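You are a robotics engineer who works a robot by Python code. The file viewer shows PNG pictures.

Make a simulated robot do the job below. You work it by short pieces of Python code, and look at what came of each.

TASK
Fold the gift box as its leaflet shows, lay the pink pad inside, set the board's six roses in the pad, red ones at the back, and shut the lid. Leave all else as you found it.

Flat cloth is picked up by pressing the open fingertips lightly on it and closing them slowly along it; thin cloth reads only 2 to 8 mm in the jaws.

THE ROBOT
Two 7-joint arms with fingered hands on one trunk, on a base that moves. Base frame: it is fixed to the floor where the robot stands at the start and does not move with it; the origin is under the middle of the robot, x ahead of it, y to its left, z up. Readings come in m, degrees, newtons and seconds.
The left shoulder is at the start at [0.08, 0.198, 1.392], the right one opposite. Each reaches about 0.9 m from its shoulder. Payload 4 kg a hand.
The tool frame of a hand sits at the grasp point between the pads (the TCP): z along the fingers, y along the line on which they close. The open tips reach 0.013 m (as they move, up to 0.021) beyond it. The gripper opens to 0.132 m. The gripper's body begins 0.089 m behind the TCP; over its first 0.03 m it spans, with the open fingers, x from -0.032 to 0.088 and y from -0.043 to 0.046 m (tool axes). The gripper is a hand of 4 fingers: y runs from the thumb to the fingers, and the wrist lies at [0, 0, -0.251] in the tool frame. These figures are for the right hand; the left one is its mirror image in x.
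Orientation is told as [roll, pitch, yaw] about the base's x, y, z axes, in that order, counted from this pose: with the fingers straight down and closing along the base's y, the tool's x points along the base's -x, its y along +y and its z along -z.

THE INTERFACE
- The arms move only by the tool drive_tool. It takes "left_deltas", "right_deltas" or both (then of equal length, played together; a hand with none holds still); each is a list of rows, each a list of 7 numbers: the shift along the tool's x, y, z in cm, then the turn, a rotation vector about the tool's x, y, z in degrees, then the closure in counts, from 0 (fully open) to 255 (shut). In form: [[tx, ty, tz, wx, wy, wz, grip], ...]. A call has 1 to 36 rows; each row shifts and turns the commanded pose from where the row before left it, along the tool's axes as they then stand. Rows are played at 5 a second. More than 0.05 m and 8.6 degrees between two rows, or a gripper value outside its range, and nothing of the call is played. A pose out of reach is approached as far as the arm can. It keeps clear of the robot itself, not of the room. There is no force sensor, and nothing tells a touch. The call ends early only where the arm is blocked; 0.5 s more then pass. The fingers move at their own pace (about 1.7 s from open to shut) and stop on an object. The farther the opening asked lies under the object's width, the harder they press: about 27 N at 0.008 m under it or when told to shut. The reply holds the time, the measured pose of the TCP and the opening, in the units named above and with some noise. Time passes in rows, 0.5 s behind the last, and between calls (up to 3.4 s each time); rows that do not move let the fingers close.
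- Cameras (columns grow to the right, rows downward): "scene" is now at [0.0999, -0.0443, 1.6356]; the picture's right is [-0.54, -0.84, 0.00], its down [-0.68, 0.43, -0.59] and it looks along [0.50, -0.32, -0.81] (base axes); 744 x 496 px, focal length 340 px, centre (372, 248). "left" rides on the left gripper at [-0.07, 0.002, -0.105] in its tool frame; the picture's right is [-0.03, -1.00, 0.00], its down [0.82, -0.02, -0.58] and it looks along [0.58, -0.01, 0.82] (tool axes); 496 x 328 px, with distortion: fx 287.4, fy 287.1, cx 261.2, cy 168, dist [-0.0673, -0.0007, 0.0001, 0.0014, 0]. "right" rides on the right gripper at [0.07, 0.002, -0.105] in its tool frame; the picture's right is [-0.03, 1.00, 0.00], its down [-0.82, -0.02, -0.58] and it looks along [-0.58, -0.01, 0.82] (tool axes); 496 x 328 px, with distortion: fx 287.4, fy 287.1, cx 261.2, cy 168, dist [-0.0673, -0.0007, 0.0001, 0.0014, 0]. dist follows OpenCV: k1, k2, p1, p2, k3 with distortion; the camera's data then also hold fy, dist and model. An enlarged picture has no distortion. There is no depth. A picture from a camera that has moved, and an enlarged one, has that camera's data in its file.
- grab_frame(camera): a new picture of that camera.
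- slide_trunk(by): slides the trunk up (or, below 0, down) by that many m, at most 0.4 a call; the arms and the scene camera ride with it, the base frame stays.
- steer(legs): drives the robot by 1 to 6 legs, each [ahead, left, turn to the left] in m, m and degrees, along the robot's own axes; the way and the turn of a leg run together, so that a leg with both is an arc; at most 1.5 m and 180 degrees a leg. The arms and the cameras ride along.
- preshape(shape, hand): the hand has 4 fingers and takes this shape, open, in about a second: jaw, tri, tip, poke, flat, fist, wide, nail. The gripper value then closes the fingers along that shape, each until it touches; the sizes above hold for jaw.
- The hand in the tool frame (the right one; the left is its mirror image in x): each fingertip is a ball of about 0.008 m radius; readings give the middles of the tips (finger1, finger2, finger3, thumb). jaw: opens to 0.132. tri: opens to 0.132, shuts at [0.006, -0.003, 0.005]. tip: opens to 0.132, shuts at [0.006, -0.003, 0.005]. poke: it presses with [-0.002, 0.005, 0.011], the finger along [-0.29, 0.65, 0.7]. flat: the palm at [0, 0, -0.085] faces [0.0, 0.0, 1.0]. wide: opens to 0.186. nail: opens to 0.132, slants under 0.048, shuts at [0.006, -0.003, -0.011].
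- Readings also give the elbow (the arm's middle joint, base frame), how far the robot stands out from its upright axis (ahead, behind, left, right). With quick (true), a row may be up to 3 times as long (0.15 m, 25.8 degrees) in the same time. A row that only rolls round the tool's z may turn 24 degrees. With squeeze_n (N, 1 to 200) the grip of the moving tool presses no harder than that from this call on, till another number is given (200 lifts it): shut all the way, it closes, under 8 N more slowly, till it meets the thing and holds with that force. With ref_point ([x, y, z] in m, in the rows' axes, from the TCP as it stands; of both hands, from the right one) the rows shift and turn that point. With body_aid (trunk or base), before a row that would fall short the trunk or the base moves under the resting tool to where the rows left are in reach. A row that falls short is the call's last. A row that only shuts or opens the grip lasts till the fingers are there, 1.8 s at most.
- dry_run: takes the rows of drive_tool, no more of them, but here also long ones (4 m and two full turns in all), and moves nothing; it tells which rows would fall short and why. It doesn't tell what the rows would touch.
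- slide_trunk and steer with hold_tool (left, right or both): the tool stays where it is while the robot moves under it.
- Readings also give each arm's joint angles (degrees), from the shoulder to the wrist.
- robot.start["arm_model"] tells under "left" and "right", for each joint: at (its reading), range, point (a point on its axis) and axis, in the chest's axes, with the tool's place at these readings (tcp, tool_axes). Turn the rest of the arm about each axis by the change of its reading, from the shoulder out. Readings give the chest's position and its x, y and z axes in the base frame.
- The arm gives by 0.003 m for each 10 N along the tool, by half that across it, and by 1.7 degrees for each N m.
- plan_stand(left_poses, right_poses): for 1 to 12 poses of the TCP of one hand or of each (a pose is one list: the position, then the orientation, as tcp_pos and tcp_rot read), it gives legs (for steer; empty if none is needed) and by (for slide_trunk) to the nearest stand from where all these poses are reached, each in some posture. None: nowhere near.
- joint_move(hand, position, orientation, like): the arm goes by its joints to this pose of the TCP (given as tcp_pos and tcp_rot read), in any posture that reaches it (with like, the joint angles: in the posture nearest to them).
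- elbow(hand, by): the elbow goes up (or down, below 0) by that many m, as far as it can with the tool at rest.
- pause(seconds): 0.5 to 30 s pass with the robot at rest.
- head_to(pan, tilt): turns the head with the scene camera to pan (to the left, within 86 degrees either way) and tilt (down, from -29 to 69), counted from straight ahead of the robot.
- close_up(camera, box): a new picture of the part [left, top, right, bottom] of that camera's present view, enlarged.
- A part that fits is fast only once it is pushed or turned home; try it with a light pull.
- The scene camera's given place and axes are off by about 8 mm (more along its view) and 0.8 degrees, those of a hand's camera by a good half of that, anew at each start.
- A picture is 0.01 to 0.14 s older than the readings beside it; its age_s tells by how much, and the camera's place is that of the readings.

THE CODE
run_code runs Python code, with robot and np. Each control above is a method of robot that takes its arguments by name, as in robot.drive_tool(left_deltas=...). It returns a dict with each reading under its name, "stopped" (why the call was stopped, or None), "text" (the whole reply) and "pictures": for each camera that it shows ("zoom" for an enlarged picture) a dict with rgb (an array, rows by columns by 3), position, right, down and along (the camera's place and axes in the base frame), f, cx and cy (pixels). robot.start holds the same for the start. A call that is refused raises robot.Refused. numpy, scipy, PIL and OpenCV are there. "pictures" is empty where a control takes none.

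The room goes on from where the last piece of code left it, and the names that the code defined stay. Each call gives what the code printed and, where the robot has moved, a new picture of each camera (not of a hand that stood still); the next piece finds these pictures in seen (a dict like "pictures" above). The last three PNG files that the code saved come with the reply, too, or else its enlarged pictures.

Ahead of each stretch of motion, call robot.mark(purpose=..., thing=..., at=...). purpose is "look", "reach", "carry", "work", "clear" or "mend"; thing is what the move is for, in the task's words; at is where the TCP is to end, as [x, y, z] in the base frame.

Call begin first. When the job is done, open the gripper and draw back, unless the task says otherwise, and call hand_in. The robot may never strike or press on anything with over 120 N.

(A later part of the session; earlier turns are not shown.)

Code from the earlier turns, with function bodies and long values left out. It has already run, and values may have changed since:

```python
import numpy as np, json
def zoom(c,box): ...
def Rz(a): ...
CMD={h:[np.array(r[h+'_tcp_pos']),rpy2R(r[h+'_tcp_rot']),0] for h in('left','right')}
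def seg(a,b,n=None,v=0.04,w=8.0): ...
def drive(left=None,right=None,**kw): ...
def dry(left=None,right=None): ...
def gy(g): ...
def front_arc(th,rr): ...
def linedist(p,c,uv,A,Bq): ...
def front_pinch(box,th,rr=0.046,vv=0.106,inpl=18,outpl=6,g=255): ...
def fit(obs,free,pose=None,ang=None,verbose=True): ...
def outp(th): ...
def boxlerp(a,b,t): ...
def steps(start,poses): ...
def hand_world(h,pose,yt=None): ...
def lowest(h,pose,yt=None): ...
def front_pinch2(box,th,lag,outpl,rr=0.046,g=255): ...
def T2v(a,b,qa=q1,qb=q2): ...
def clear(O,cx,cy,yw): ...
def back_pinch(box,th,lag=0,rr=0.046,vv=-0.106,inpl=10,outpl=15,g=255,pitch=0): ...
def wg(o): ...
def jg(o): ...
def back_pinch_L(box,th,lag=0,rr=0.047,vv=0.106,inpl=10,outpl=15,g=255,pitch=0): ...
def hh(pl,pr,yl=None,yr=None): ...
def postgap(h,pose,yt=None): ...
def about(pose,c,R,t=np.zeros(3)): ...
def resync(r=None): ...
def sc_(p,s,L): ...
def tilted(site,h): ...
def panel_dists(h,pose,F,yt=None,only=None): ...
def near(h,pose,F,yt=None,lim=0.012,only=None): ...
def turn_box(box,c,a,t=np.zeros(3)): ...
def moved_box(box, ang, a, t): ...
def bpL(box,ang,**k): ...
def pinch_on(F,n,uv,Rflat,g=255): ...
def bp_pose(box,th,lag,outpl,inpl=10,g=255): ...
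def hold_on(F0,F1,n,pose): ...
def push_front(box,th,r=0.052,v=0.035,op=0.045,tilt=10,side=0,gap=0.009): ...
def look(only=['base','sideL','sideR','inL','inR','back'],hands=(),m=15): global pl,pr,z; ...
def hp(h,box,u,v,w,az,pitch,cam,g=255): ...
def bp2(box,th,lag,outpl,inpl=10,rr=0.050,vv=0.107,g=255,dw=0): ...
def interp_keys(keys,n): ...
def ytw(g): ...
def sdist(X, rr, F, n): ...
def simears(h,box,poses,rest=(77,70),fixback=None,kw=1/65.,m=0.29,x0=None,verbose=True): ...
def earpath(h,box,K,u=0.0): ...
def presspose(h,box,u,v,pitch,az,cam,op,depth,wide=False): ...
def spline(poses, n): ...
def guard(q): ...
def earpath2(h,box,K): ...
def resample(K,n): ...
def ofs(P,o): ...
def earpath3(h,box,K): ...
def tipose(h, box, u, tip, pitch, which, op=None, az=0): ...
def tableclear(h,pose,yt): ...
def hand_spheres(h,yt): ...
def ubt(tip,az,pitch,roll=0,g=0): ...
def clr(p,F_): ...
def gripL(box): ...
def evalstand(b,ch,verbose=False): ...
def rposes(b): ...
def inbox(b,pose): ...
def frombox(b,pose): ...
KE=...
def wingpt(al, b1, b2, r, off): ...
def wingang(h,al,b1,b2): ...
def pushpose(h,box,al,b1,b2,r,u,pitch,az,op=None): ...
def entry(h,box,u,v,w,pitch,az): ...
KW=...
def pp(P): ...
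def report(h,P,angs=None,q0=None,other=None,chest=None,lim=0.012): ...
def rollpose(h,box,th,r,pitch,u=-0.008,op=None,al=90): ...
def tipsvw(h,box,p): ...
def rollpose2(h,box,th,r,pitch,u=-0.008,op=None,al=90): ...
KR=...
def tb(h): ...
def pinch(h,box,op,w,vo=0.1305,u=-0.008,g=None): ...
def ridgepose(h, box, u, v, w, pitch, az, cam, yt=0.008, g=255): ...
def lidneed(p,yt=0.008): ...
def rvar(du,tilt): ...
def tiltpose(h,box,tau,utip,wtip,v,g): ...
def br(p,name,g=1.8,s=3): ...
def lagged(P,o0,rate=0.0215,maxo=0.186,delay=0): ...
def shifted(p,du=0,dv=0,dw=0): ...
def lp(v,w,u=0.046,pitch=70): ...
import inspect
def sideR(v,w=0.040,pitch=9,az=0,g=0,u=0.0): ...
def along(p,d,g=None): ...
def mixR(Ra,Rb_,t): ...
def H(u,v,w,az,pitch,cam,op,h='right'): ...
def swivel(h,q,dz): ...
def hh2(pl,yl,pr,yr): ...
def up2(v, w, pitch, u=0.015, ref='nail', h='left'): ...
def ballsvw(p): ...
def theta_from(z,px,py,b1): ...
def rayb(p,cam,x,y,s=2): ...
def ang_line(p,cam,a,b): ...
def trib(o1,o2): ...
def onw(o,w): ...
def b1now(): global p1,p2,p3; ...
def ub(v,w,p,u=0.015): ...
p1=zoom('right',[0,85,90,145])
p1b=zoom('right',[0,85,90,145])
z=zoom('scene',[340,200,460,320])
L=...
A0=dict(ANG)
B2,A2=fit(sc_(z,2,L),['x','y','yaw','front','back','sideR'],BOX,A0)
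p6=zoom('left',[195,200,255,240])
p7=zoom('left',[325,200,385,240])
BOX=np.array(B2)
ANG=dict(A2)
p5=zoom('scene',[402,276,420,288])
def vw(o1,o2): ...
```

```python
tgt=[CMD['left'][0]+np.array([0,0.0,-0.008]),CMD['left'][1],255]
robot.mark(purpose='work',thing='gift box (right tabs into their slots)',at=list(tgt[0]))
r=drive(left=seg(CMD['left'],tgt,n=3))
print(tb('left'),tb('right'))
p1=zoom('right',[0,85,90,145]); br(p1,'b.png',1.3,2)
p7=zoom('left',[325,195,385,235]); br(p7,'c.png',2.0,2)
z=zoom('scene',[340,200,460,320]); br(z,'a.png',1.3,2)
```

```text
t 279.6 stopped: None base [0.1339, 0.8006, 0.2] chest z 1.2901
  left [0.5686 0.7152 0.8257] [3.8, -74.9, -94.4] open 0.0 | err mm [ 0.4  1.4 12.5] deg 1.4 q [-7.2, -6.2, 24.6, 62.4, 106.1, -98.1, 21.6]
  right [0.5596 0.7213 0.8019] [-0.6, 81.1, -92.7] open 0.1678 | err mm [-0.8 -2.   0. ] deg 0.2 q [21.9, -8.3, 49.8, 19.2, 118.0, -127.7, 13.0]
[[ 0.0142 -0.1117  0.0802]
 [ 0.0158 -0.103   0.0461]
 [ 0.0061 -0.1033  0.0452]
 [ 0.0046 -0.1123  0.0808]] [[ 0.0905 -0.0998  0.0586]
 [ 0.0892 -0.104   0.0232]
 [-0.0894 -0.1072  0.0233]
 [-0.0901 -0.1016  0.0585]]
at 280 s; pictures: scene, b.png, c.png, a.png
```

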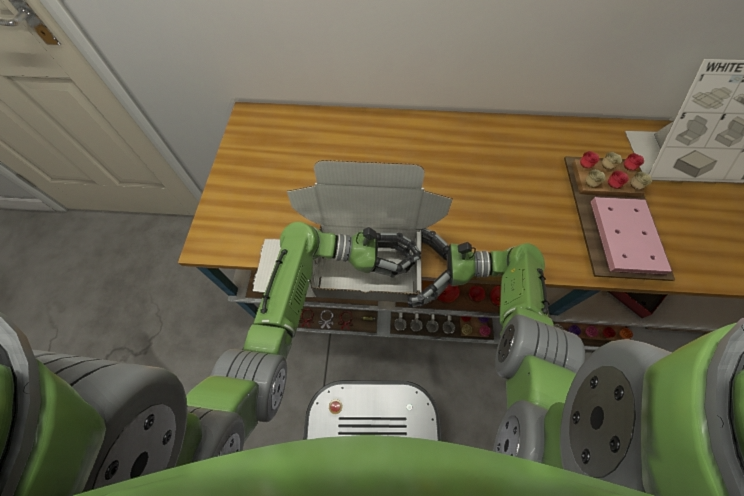

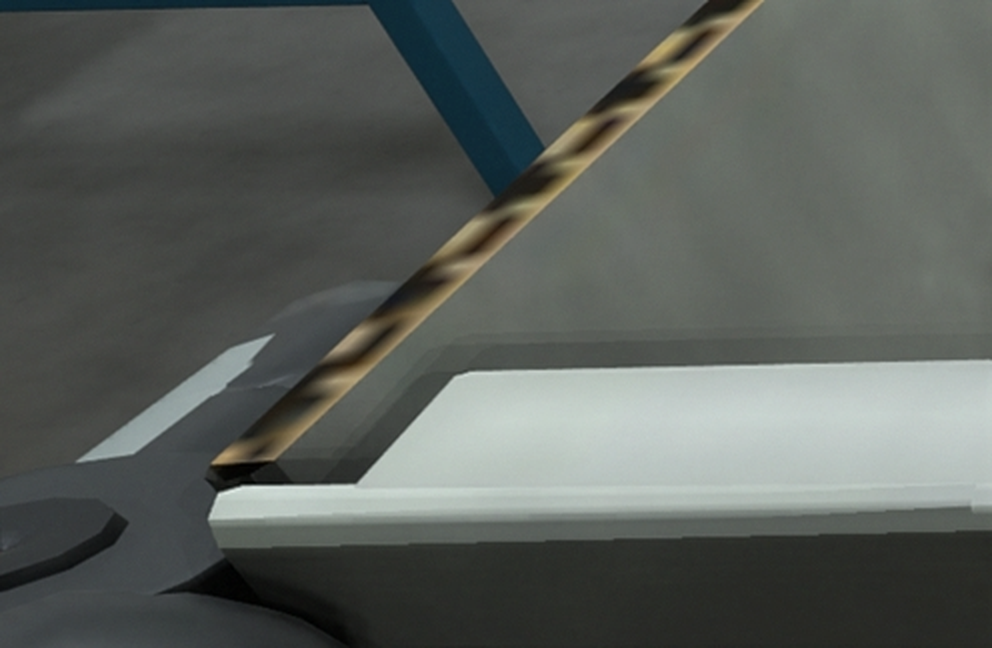

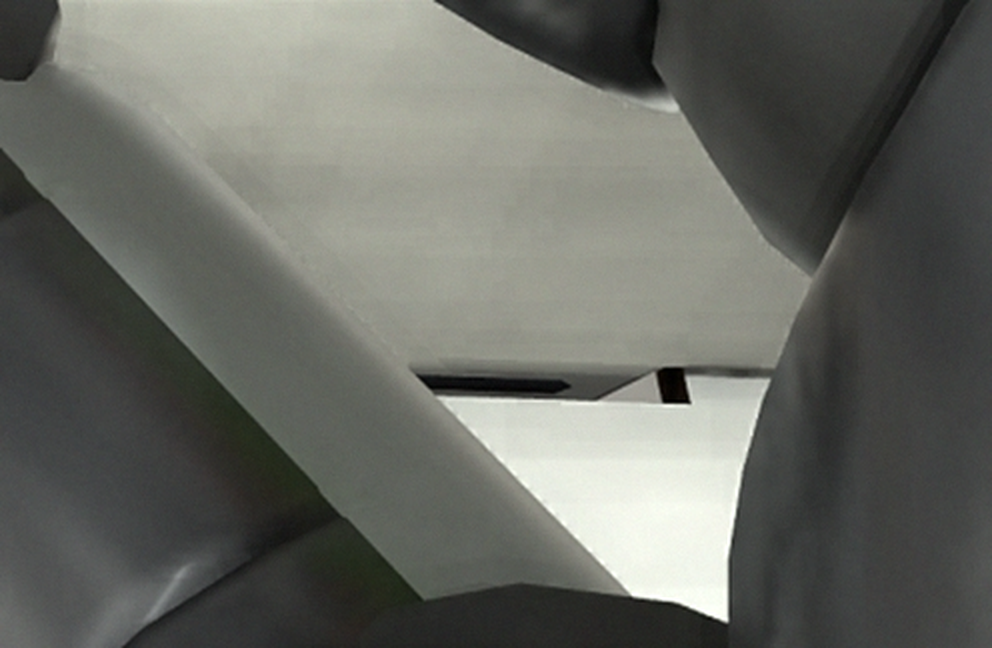

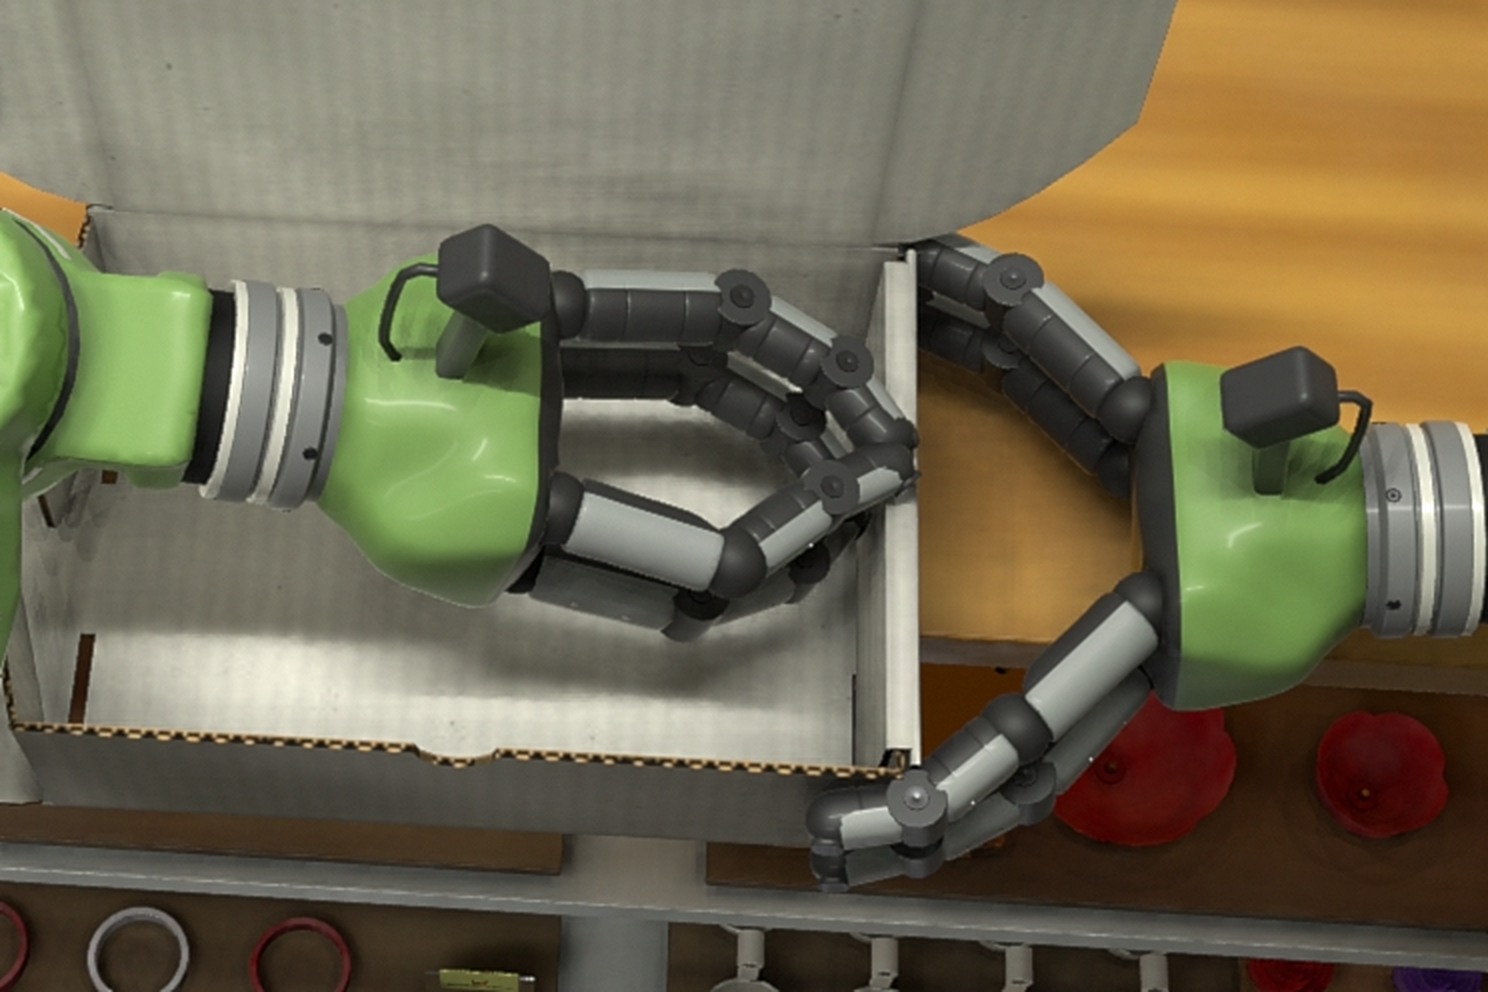

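```python
print('b1',ang_line(p1,'right',(357,484),(455,377)))
t1=[CMD['left'][0]+np.array([0,-0.0005,-0.005]),CMD['left'][1],255]
# pivot about the upper balls
piv=t1[0]+t1[1]@np.array([-0.018,0,0.004])
R2=hp('left',BOX,0,0,0,0,24,0,255)[1]; R1=hp('left',BOX,0,0,0,0,16,0,255)[1]
dR=R2@R1.T
t2=[piv+dR@(t1[0]-piv)+np.array([0,0,0.003]),dR@t1[1],255]
robot.mark(purpose='work',thing='gift box (right tabs into their slots)',at=list(t2[0]))
r=drive(left=seg(CMD['left'],t1,n=2)+[t1]+seg(t1,t2,n=3))
print(tb('left'),tb('right'))
p1=zoom('right',[0,85,90,145]); br(p1,'b.png',1.3,2)
p7=zoom('left',[315,170,405,230]); br(p7,'c.png',2.0,2)
```

```text
b1 87.51277791525497
t 281.3 stopped: None base [0.1339, 0.8005, 0.2] chest z 1.2892
  left [0.5712 0.7149 0.8278] [3.3, -67.5, -94.1] open 0.0 | err mm [ 2.9 -0.6 15.2] deg 1.8 q [-8.6, -8.9, 28.5, 66.7, 97.9, -98.0, 28.1]
  right [0.5595 0.7212 0.8022] [-0.6, 81.0, -92.7] open 0.1667 | err mm [-0.9 -2.1  0.3] deg 0.1 q [21.8, -8.6, 50.1, 19.4, 118.0, -127.6, 13.1]
[[ 0.0155 -0.1142  0.0821]
 [ 0.0184 -0.1009  0.0484]
 [ 0.0087 -0.101   0.0475]
 [ 0.0055 -0.1152  0.0827]] [[ 0.0913 -0.0999  0.0587]
 [ 0.0891 -0.1042  0.0236]
 [-0.0895 -0.1073  0.0236]
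 [-0.0902 -0.1016  0.0588]]
at 281 s; pictures: scene, left, b.png, c.png
```

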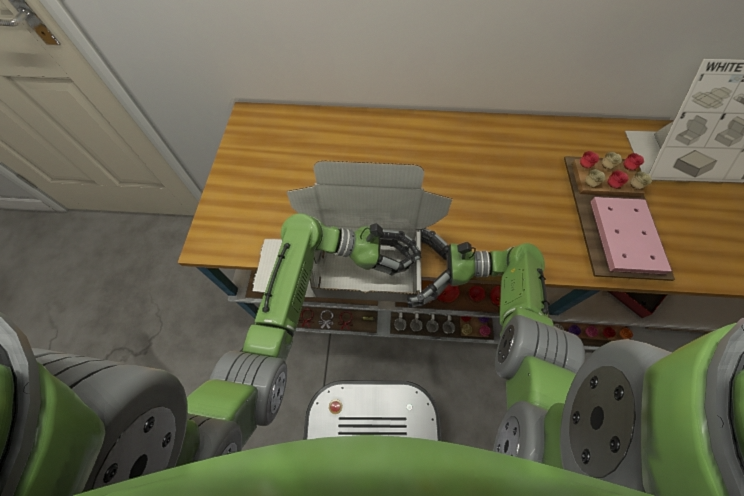

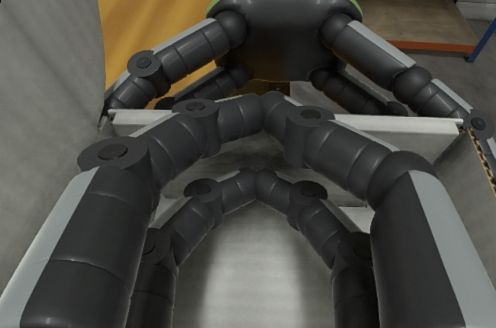

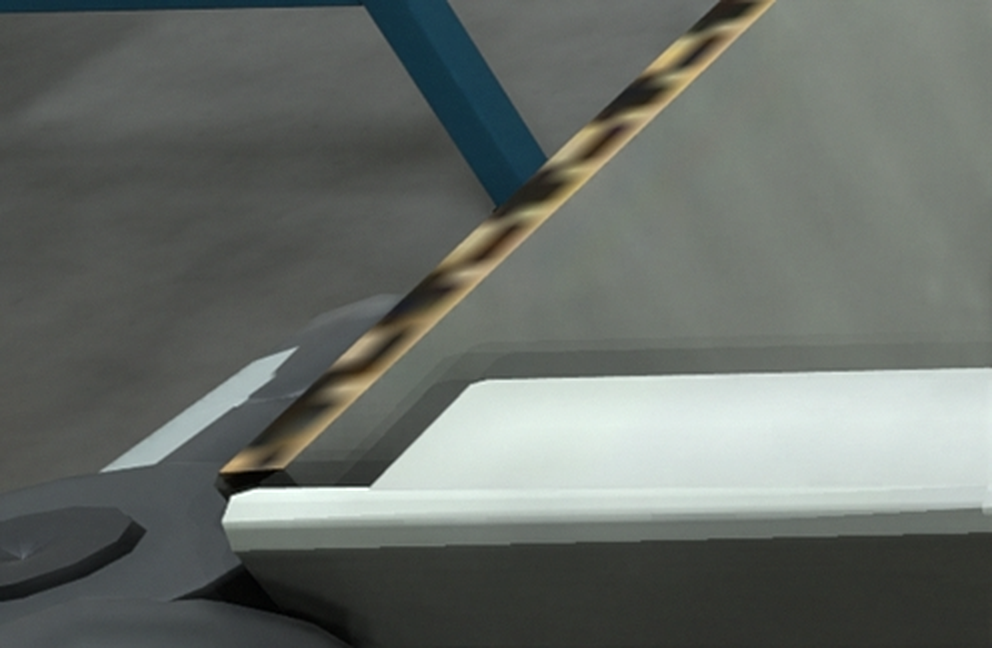

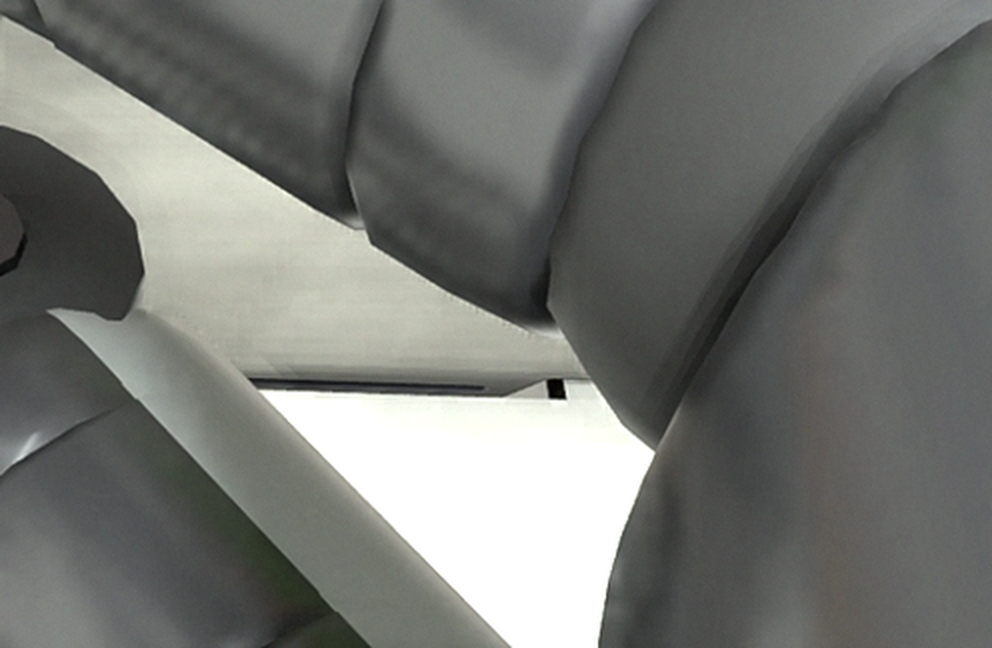

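```python
print('b1',ang_line(p1,'right',(371,486),(472,384)))
tgt=ub(-0.1125,0.089,24,0.008)
robot.mark(purpose='clear',thing='gift box (right side wall)',at=list(tgt[0]))
r=drive(left=seg(CMD['left'],tgt,n=6))
print(tb('left'),tb('right'))
p1=zoom('right',[0,85,90,145]); br(p1,'b.png',1.3,2)
p7=zoom('left',[315,180,405,240]); br(p7,'c.png',2.0,2)
z=zoom('scene',[340,200,460,320]); br(z,'a.png',1.3,2)
```

```text
b1 89.68404589892917
t 282.9 stopped: None base [0.1339, 0.8006, 0.2] chest z 1.2898
  left [0.5667 0.7157 0.8362] [0.2, -65.8, -92.7] open 0.0 | err mm [-0.4 -1.8  0.1] deg 0.3 q [-8.9, -10.1, 30.9, 68.3, 97.3, -101.6, 32.9]
  right [0.561  0.7227 0.8026] [-0.3, 80.9, -92.5] open 0.1666 | err mm [ 0.6 -0.6  0.7] deg 0.2 q [21.6, -9.2, 50.6, 19.8, 117.9, -127.3, 13.0]
[[ 0.0107 -0.1145  0.0891]
 [ 0.0136 -0.1     0.0568]
 [ 0.0038 -0.1006  0.0552]
 [ 0.0021 -0.1145  0.0904]] [[ 0.0919 -0.0981  0.0586]
 [ 0.0891 -0.1024  0.0237]
 [-0.0881 -0.1056  0.024 ]
 [-0.0874 -0.0994  0.0601]]
at 283 s; pictures: scene, left, b.png, c.png, a.png
```

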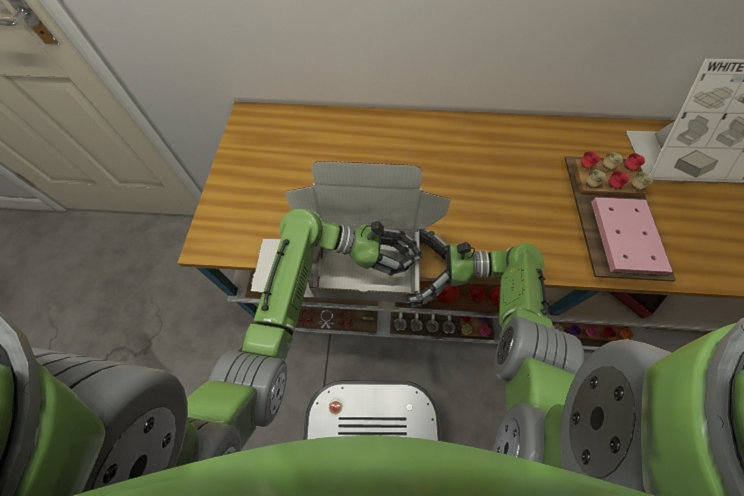

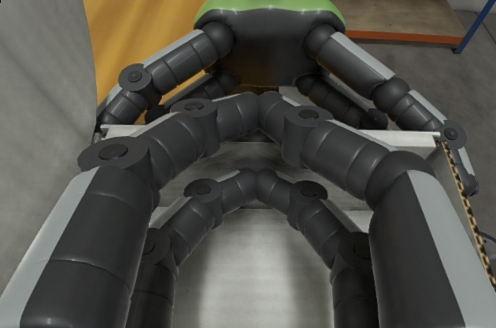

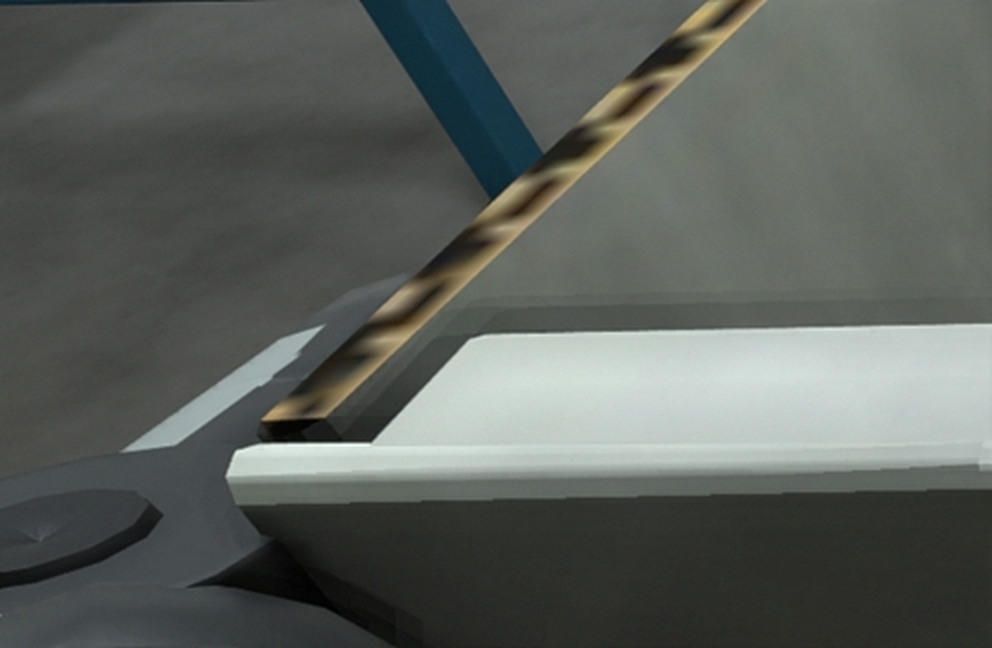

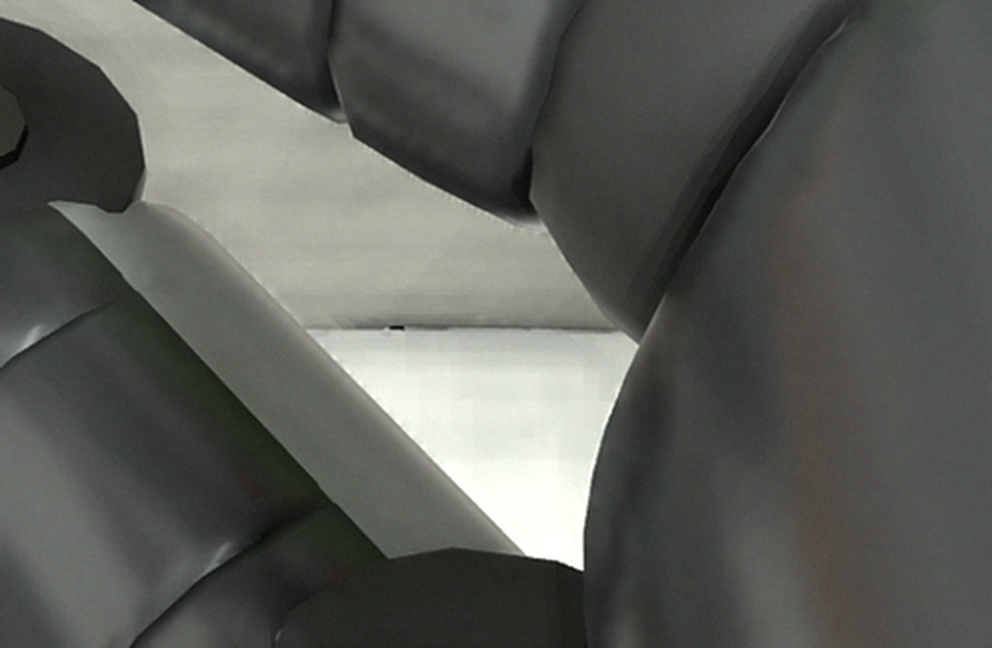

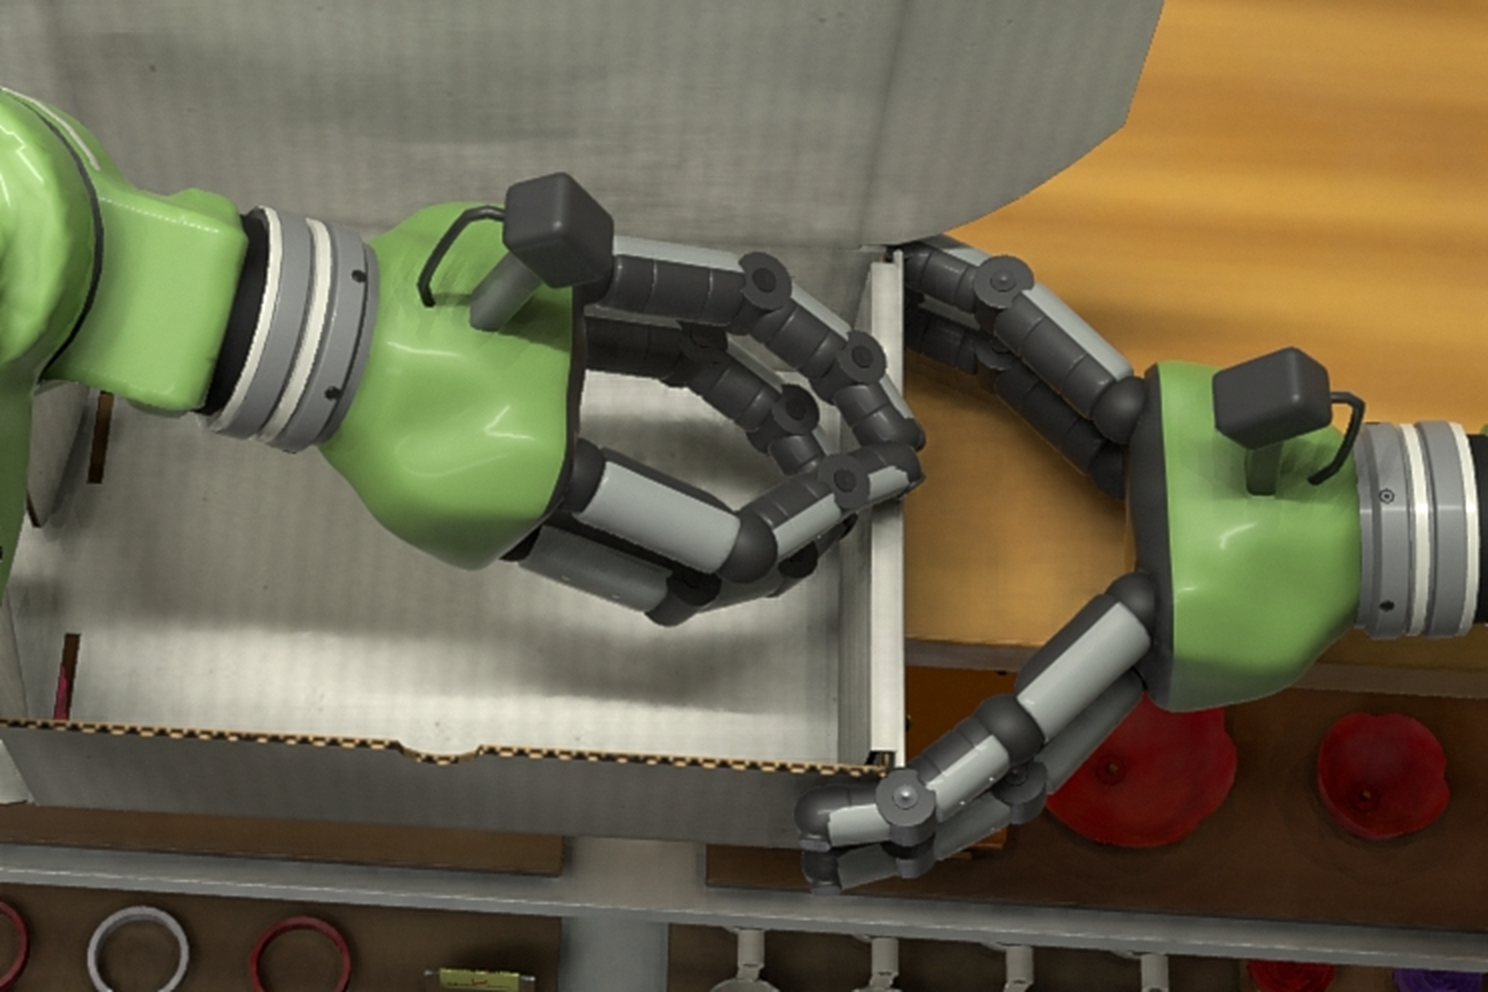

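```python
print('b1',ang_line(p1,'right',(373,442),(470,340)))
BOX[1]+=0.003
def HL(u,v,w,az,pitch,cam,op): return hp('left',BOX,u,v,w,az,pitch,cam,wg(op) if op>0 else 255)
ks=[CMD['left'],HL(0.006,-0.085,0.080,0,25,0,0),HL(0.003,0.0,0.108,0,27,0,0),HL(0.0,0.115,0.112,0,29,0,0),HL(0.0,0.172,0.092,0,30,0,0),HL(0.0,0.180,0.066,0,30,0,0)]
P=spline(ks,12); steps(CMD['left'],P)
ANG.update(topR=89,inR=91)
report('left',P,lim=0.02)
d=dry(left=P)
if 'every row is in reach' in d['text']:
    robot.mark(purpose='reach',thing='gift box (left ears)',at=list(ks[-1][0]))
    r=drive(left=P)
    z=zoom('scene',[245,195,455,335]); br(z,'a.png',1.3,2)
    p1=zoom('right',[0,85,90,145]); br(p1,'b.png',1.3,2)
    pl=robot.grab_frame(camera='left')['pictures']['left']; br(pl,'c.png',1.3,2)
```

```text
b1 88.3597835400378
max step cm 2.9 deg 1.1
0 [0.566 0.742 0.844] [  -5  -11   33   69   99 -108   36] e0.0 g-0.02 reach0.501 tab0.057 {} 
1 [0.566 0.767 0.853] [  -1  -13   35   70  102 -113   39] e0.0 g-0.01 reach0.492 tab0.067 {} 
2 [0.566 0.792 0.863] [   2  -14   37   71  105 -119   42] e0.0 g0.01 reach0.484 tab0.077 {} 
3 [0.567 0.817 0.869] [   6  -14   39   70  108 -125   45] e0.0 g0.02 reach0.481 tab0.083 {} 
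4 [0.567 0.842 0.871] [  10  -14   40   69  111 -131   47] e0.0 g0.04 reach0.481 tab0.085 {} 
5 [0.568 0.868 0.872] [  13  -14   42   67  114 -137   49] e0.0 g0.05 reach0.484 tab0.086 {} 
6 [0.568 0.895 0.873] [  17  -13   44   64  118 -143   51] e0.0 g0.06 reach0.488 tab0.087 {} 
7 [0.569 0.921 0.874] [  20  -12   45   61  121 -149   53] e0.0 g0.07 reach0.494 tab0.087 {} 
8 [0.57  0.947 0.873] [  24  -10   47   57  125 -154   55] e0.0 g0.07 reach0.501 tab0.087 {} 
9 [0.571 0.975 0.866] [  27   -8   48   51  127 -159   55] e0.0 g0.06 reach0.516 tab0.080 {} 
10 [0.572 0.995 0.853] [  29   -4   45   49  127 -161   53] e0.0 g0.04 reach0.530 tab0.067 {} 
11 [0.573 1.002 0.828] [  30    0   37   49  122 -157   46] e0.0 g-0.00 reach0.548 tab0.042 {} 
every row is in reach
left fingertips at the last pose, as now bent (base frame): [[0.575, 0.988, 0.842], [0.577, 1.006, 0.81], [0.568, 1.006, 0.81], [0.566, 0.988, 0.842]]
t 286.3 stopped: None base [0.1339, 0.8006, 0.2] chest z 1.2924
  left [0.5724 1.0014 0.8275] [0.2, -60.2, -93.0] open 0.0 | err mm [-0.3 -0.7 -0.4] deg 0.2 q [30.1, -1.5, 41.1, 45.1, 119.7, -155.2, 43.1]
  right [0.5609 0.7229 0.8026] [-0.5, 80.9, -92.8] open 0.1659 | err mm [ 0.5 -0.4  0.7] deg 0.3 q [21.6, -8.9, 49.3, 21.0, 118.0, -127.4, 13.3]
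at 286 s; pictures: scene, left, a.png, b.png, c.png
```

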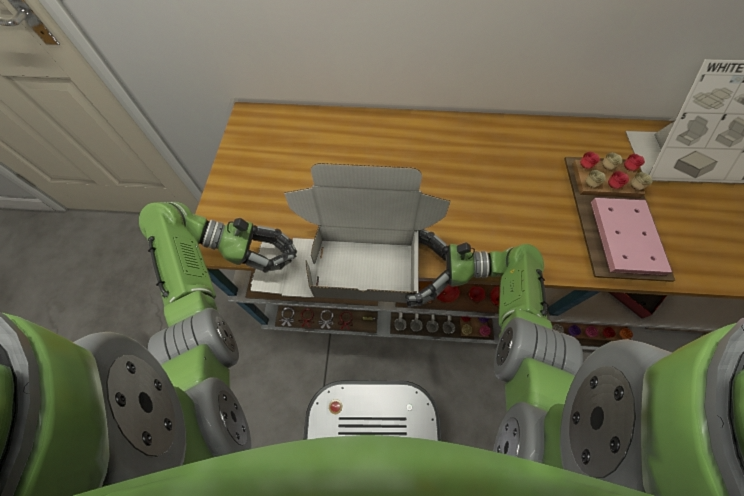

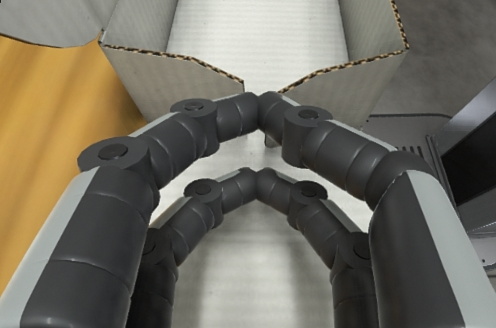

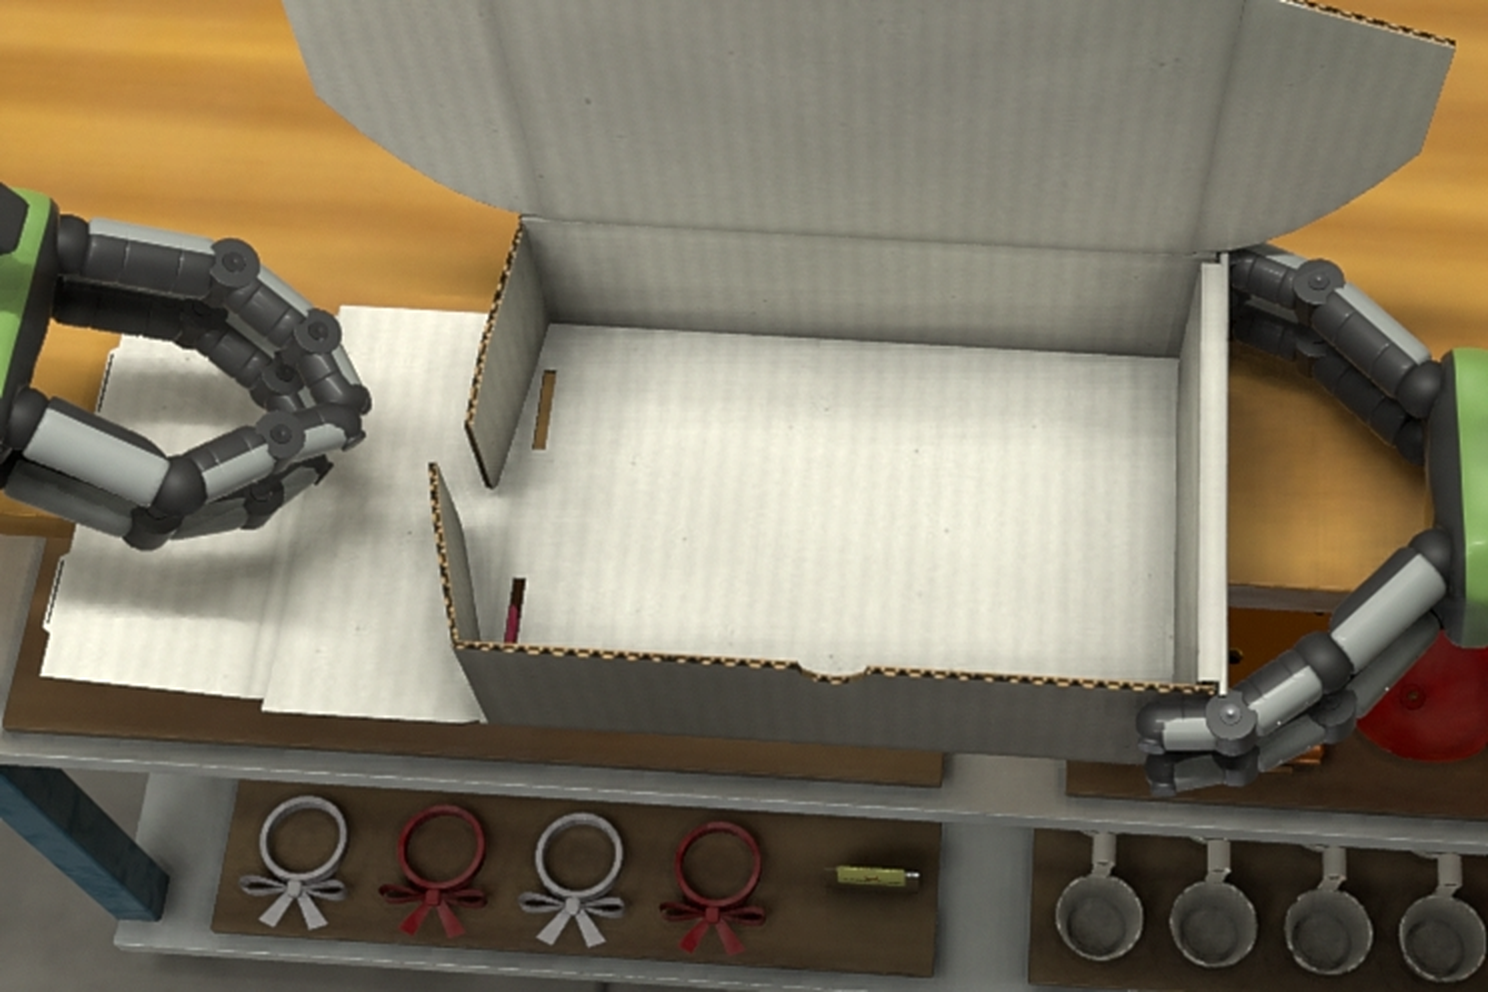

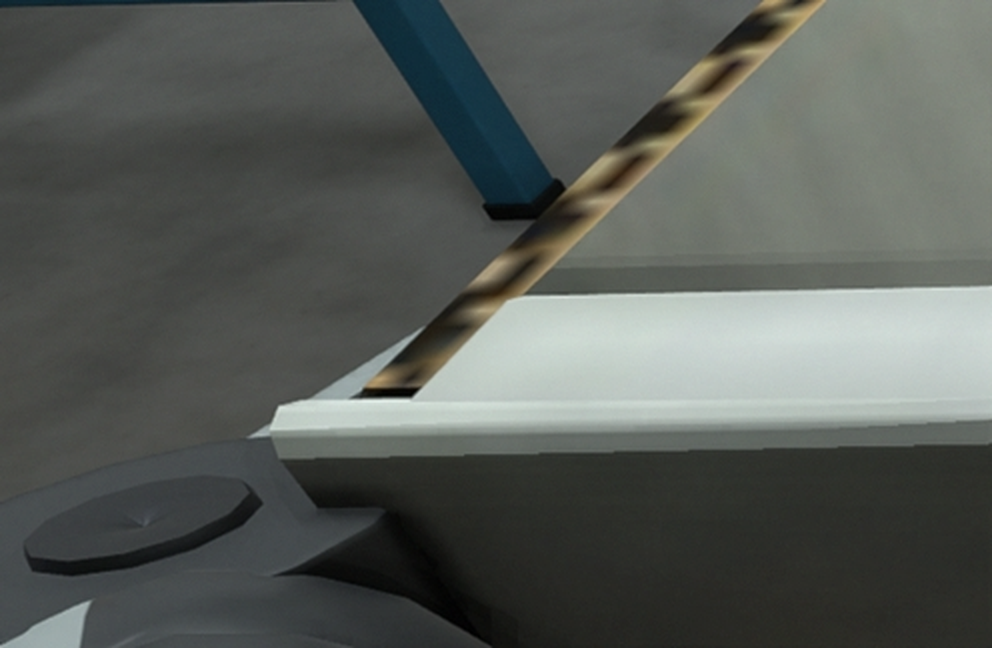

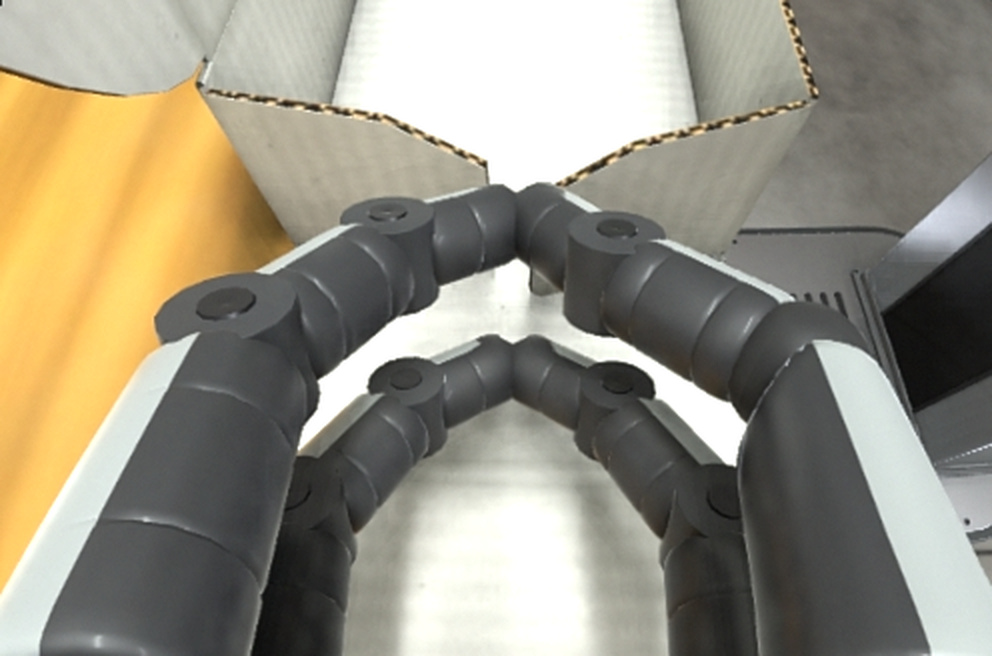

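```python
L=[((522,217),'back',(0.150,0.118)),((457,644),'front',(-0.149,0.118)),((1100,683),'front',(-0.149,0.1),(-0.149,-0.1)),((900,742),'base',(-0.0775,0.1),(-0.0775,-0.1)),((1223,692),'sideR',(-0.0775,-0.194)),((1223,255),'sideR',(0.0775,-0.194)),((519,579),'base',(-0.025,0.114)),((539,449),'base',(0.025,0.114)),((549,371),'base',(0.056,0.114)),((1196,251),'lid',(0.150,-0.110)),((342,306),'sideL',(0.0775,0.194)),((263,711),'sideL',(-0.0775,0.194)),((41,676),'inL',(-0.0703,0.2705)),((122,336),'inL',(0.0703,0.2705)),((468,426),'earBL',(0.131,0.189)),((433,465),'earFL',(-0.131,0.189)),((317,94),'wingL',(0.215,0.173)),((1422,153),'wingR',(0.215,-0.173)),((1455,44),'wingR',(0.2695,-0.173))]
B2,A2=fit(sc_(z,2,L),['x','y','yaw','front','back','sideR','earBL','earFL','lid'],BOX,ANG)
BOX=np.array(B2); ANG=dict(A2); Rb_=Rz(BOX[3])
print(tb('right'))
print('KW',np.round(np.array(KW,float),3)); print('KR',np.round(np.array(KR,float),3)); print('KE',np.round(np.array(KE,float),3))
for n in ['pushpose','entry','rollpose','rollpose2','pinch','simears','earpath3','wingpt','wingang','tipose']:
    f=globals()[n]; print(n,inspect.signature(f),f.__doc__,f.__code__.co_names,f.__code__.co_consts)
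```

```text
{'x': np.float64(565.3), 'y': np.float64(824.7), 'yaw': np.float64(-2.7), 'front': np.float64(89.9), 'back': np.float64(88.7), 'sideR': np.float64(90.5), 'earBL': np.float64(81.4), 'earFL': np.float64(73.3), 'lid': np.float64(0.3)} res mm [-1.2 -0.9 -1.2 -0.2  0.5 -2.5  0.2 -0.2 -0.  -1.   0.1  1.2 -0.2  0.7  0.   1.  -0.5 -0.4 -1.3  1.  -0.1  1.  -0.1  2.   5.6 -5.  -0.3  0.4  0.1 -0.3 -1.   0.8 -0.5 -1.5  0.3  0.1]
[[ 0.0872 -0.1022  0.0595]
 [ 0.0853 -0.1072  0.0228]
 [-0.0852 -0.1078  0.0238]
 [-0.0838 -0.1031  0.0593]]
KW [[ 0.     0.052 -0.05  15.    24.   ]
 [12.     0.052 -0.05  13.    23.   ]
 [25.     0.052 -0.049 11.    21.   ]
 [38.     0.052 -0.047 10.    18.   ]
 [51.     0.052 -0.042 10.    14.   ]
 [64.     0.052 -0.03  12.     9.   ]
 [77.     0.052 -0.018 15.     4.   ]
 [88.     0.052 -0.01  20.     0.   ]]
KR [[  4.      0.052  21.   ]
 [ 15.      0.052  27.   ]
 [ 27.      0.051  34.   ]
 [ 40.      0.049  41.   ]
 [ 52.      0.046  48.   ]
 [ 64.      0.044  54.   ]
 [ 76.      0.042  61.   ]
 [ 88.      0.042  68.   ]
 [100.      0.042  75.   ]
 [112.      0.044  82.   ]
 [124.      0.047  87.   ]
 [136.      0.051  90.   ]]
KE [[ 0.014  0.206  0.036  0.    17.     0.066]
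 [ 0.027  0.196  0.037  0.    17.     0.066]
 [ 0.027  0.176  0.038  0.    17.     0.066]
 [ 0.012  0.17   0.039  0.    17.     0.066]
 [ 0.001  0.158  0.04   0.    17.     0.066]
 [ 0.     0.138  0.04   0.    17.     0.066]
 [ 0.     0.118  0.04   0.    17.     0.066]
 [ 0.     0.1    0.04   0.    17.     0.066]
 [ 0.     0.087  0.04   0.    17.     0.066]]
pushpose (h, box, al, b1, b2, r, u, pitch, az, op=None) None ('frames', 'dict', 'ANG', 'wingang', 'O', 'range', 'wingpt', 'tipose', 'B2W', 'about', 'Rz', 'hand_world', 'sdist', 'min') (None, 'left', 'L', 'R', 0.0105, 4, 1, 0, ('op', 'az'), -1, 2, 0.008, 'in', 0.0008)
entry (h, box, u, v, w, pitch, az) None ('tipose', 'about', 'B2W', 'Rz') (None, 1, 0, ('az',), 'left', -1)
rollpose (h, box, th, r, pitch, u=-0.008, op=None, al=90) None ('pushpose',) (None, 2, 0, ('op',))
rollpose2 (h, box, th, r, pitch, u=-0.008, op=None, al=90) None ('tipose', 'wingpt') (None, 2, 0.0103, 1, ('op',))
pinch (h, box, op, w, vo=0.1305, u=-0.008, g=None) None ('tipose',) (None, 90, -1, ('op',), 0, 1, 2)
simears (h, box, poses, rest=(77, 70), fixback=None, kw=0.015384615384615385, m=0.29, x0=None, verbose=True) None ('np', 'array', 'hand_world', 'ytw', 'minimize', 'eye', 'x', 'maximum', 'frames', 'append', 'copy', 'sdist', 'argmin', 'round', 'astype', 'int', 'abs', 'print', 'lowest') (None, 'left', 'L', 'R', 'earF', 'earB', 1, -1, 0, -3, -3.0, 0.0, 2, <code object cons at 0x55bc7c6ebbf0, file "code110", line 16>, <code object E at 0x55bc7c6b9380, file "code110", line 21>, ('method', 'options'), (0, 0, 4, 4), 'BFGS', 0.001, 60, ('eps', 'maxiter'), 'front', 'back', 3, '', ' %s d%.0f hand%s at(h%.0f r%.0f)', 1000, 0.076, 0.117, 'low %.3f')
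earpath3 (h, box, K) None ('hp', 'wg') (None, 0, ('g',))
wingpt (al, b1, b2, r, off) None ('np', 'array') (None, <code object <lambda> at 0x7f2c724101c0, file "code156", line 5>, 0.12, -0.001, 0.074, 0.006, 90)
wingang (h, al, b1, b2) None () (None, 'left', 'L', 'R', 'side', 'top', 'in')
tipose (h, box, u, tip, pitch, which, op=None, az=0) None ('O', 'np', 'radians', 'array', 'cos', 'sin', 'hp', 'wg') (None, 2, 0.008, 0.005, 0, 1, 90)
at 286 s; pictures: none, as the robot has not moved
```

```python
def lc_(p,cam,s,L): return [(p,cam,(x[0][0]/s,x[0][1]/s))+tuple(x[1:]) for x in L]
obs=lc_(pl,'left',2,[((632,148),'earFL',(-0.144,0.1645)),((385,118),'earBL',(0.144,0.1645)),((487,163),'earBL',(0.131,0.189)),((815,100),'front',(-0.148,0.118)),((203,92),'back',(0.148,0.118))])
B3,A3=fit(obs,['x','y','earBL','earFL'],BOX,ANG)
ANG.update(earFL=A3['earFL'],earBL=A3['earBL'])
ke=[CMD['left'],HL(-0.002,0.165,0.050,0,26,0,0.045),HL(-0.002,0.128,0.044,0,24,0,0.050),HL(-0.003,0.097,0.044,0,24,0,0.068),HL(-0.003,0.074,0.044,0,24,0,0.086)]
P=spline(ke,11); steps(CMD['left'],P)
out=simears('left',BOX,P,rest=(ANG['earFL'],ANG['earBL']))
```

```text
{'x': np.float64(564.1), 'y': np.float64(826.1), 'earBL': np.float64(81.6), 'earFL': np.float64(72.8)} res mm [ 1.2 -0.4  0.2 -0.2 -0.2 -0.  -0.1  0.3 -0.5 -0.6]
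max step cm 1.1 deg 1.9
[164  28 178   7]  earFL d55 hand[ 18 -19   4] at(h64 r-61) earBL d52 hand[ 18  29 -17] at(h-19 r86) low 0.030
[160  31 178  10]  earFL d46 hand[ 18 -30   5] at(h53 r-53) earBL d37 hand[ 18  37 -17] at(h-13 r81) low 0.023
[157  33 177  19]  earFL d36 hand[ 18 -31   5] at(h51 r-44) earBL d24 hand[ 18  39 -17] at(h-12 r78) low 0.021
[154  36 177  44]  earFL d25 hand[ 18 -32   5] at(h50 r-34) earBL d3 hand[ 18  39 -17] at(h-10 r75) low 0.019
[154  36 181  48]  earFL d14 hand[ 18 -32   5] at(h49 r-22) earBL d-0 hand[ 18  42 -27] at(h-6 r74) low 0.017
[131  37 184  65]  earFL d-1 hand[-18 -34   5] at(h71 r4) earBL d2 hand[ 18  41 -17] at(h-9 r59) low 0.017
[ 73  28 122  91]  earFL d7 hand[-18 -37   5] at(h46 r52) earBL d-0 hand[-18  43 -17] at(h0 r77) low 0.017
[ 72  28 125 103]  earFL d-0 hand[-18 -40   5] at(h46 r55) earBL d-0 hand[-18  43 -10] at(h-1 r75) low 0.017
[ 68  28 136 111]  earFL d2 hand[-18 -43   5] at(h44 r59) earBL d-0 hand[-18  46 -10] at(h1 r76) low 0.017
[ 65  68 143 138]  earFL d-0 hand[ 18 -47   5] at(h13 r45) earBL d-0 hand[-18  47   5] at(h43 r68) low 0.017
[ 60  68 152 148]  earFL d-0 hand[ 18 -51   5] at(h12 r51) earBL d-0 hand[18 51  5] at(h14 r53) low 0.017
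at 286 s; pictures: none, as the robot has not moved
```

```python
def earang(pose,yt):
    X,rr,nm=hand_world('left',pose,yt); X=(X-BOX[:3])@Rb_
    res=[]
    for sg in (-1,1):
        best=0
        for x,r_ in zip(X,rr):
            if x[2]>0.072+r_*0.5: continue
            du=-sg*(x[0]-sg*0.076); dv=0.117-x[1]; d=np.hypot(du,dv)
            if d>0.072+r_*0.5 or du<0: continue
            best=max(best,90+np.degrees(np.arctan2(dv,du))+np.degrees(np.arcsin(min(1,(r_+0.0012)/d))))
        res.append(round(best))
    return res
for p in P: print(np.round(inbox(BOX,p)[0],3),earang(p,ytw(p[2])))
kb_=[ke[-1],HL(-0.002,0.115,0.050,0,24,0,0.086),HL(0.0,0.160,0.078,0,25,0,0.086),HL(0.005,0.167,0.110,0,26,0,0.086),HL(0.029,0.166,0.118,0,26,0,0.086)]
P2=spline(kb_,9); steps(ke[-1],P2)
ANG.update(sideL=0,topL=0,inL=0,wingL=0)
report('left',P2,angs=[dict(earFL=170,earBL=170)]*2+[dict(earFL=88,earBL=88)]*7,lim=0.015)
E0=entry('left',BOX,-0.05,0.252,-0.013,15,24); print(np.round(inbox(BOX,E0)[0],4), np.round(E0[0],3))
W0=pushpose('left',BOX,0,0,0,0.052,-0.05,15,24); print(np.round(inbox(BOX,W0)[0],4))
PW=[pushpose('left',BOX,k[0],2,2,k[1],k[2],k[3],k[4]) for k in KW]
report('left',[E0]+PW,angs=[dict(earFL=88,earBL=88)]+[dict(sideL=k[0],topL=2,inL=2,earFL=88,earBL=88) for k in KW])
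```

```text
[-0.002  0.172  0.057] [60, 62]
[-0.002  0.166  0.05 ] [60, 62]
[-0.002  0.157  0.048] [68, 69]
[-0.002  0.147  0.046] [79, 80]
[-0.002  0.136  0.044] [94, 93]
[-0.002  0.125  0.044] [109, 107]
[-0.002  0.115  0.044] [125, 121]
[-0.003  0.105  0.044] [139, 134]
[-0.003  0.095  0.044] [151, 145]
[-0.003  0.084  0.044] [161, 155]
[-0.003  0.074  0.044] [170, 162]
max step cm 2.0 deg 0.5
0 [0.567 0.916 0.807] [  21   -5   34   50  113 -137   32] e0.0 g0.03 reach0.551 tab0.020 {'front': 7, 'back': 13, 'lid': 15, 'earBL': 11, 'earFL': 4, 'wingL': 13} 
1 [0.568 0.933 0.81 ] [  23   -3   35   49  114 -140   34] e0.0 g0.02 reach0.554 tab0.023 {'front': 8, 'back': 14, 'lid': 15, 'earBL': 13, 'earFL': 7, 'wingL': 15} 
2 [0.569 0.949 0.815] [  25   -2   36   47  116 -144   35] e0.0 g0.02 reach0.556 tab0.028 {'front': 12, 'earBL': -8, 'earFL': -7, 'wingL': 15} 
3 [0.571 0.966 0.823] [  27   -2   38   45  119 -148   38] e0.0 g0.01 reach0.556 tab0.036 {'earBL': 4, 'earFL': 4} 
4 [0.572 0.98  0.833] [  28   -2   41   42  121 -152   41] e0.0 g0.01 reach0.554 tab0.046 {} 
5 [0.574 0.987 0.847] [  29   -3   45   41  124 -155   45] e0.0 g0.02 reach0.548 tab0.060 {'wingL': 15} 
6 [0.576 0.991 0.865] [  29   -4   51   39  127 -158   49] e0.0 g0.04 reach0.538 tab0.078 {'wingL': 11} 
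7 [0.583 0.991 0.876] [  29   -4   52   38  128 -159   51] e0.0 g0.03 reach0.537 tab0.089 {'wingL': 3} 
8 [0.602 0.989 0.88 ] [  27    1   49   37  126 -156   49] e0.0 g-0.01 reach0.547 tab0.093 {'wingL': -9} 
[-0.0552  0.2636 -0.0412] [0.523 1.091 0.721]
[-0.0552  0.2636 -0.0554]
0 [0.523 1.091 0.721] [  54   23   -1   31  107 -134  -86] e0.1 g-0.32 reach0.638 tab0.021 {'inL': -7} 
1 [0.523 1.092 0.712] [  54   32   -8   23  101 -128  -96] e0.0 g-0.43 reach0.646 tab0.021 {'inL': 0} 
2 [0.523 1.092 0.743] [  54   18   10   29  113 -141  -79] e0.0 g-0.25 reach0.630 tab0.023 {'inL': 1} 
3 [0.525 1.083 0.777] [  53    9   24   28  123 -149  -67] e0.0 g-0.12 reach0.612 tab0.024 {'inL': 1} 
4 [0.527 1.067 0.806] [  50    2   37   26  130 -156  -59] e0.0 g-0.02 reach0.594 tab0.024 {'inL': 1} 
5 [0.531 1.048 0.829] [  46   -3   46   23  134 -160  -53] e0.0 g0.04 reach0.578 tab0.034 {'inL': 1} 
6 [0.543 1.023 0.848] [  40   -6   52   24  135 -160  -49] e0.0 g0.06 reach0.565 tab0.044 {'inL': 1} 
7 [0.554 0.995 0.86 ] [  34   -7   55   26  133 -158  -47] e0.0 g0.07 reach0.553 tab0.057 {'inL': 1} 
8 [0.562 0.971 0.866] [  29   -9   57   31  128 -155  -46] e0.0 g0.07 reach0.539 tab0.065 {'inL': 1}
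at 286 s; pictures: none, as the robot has not moved
```

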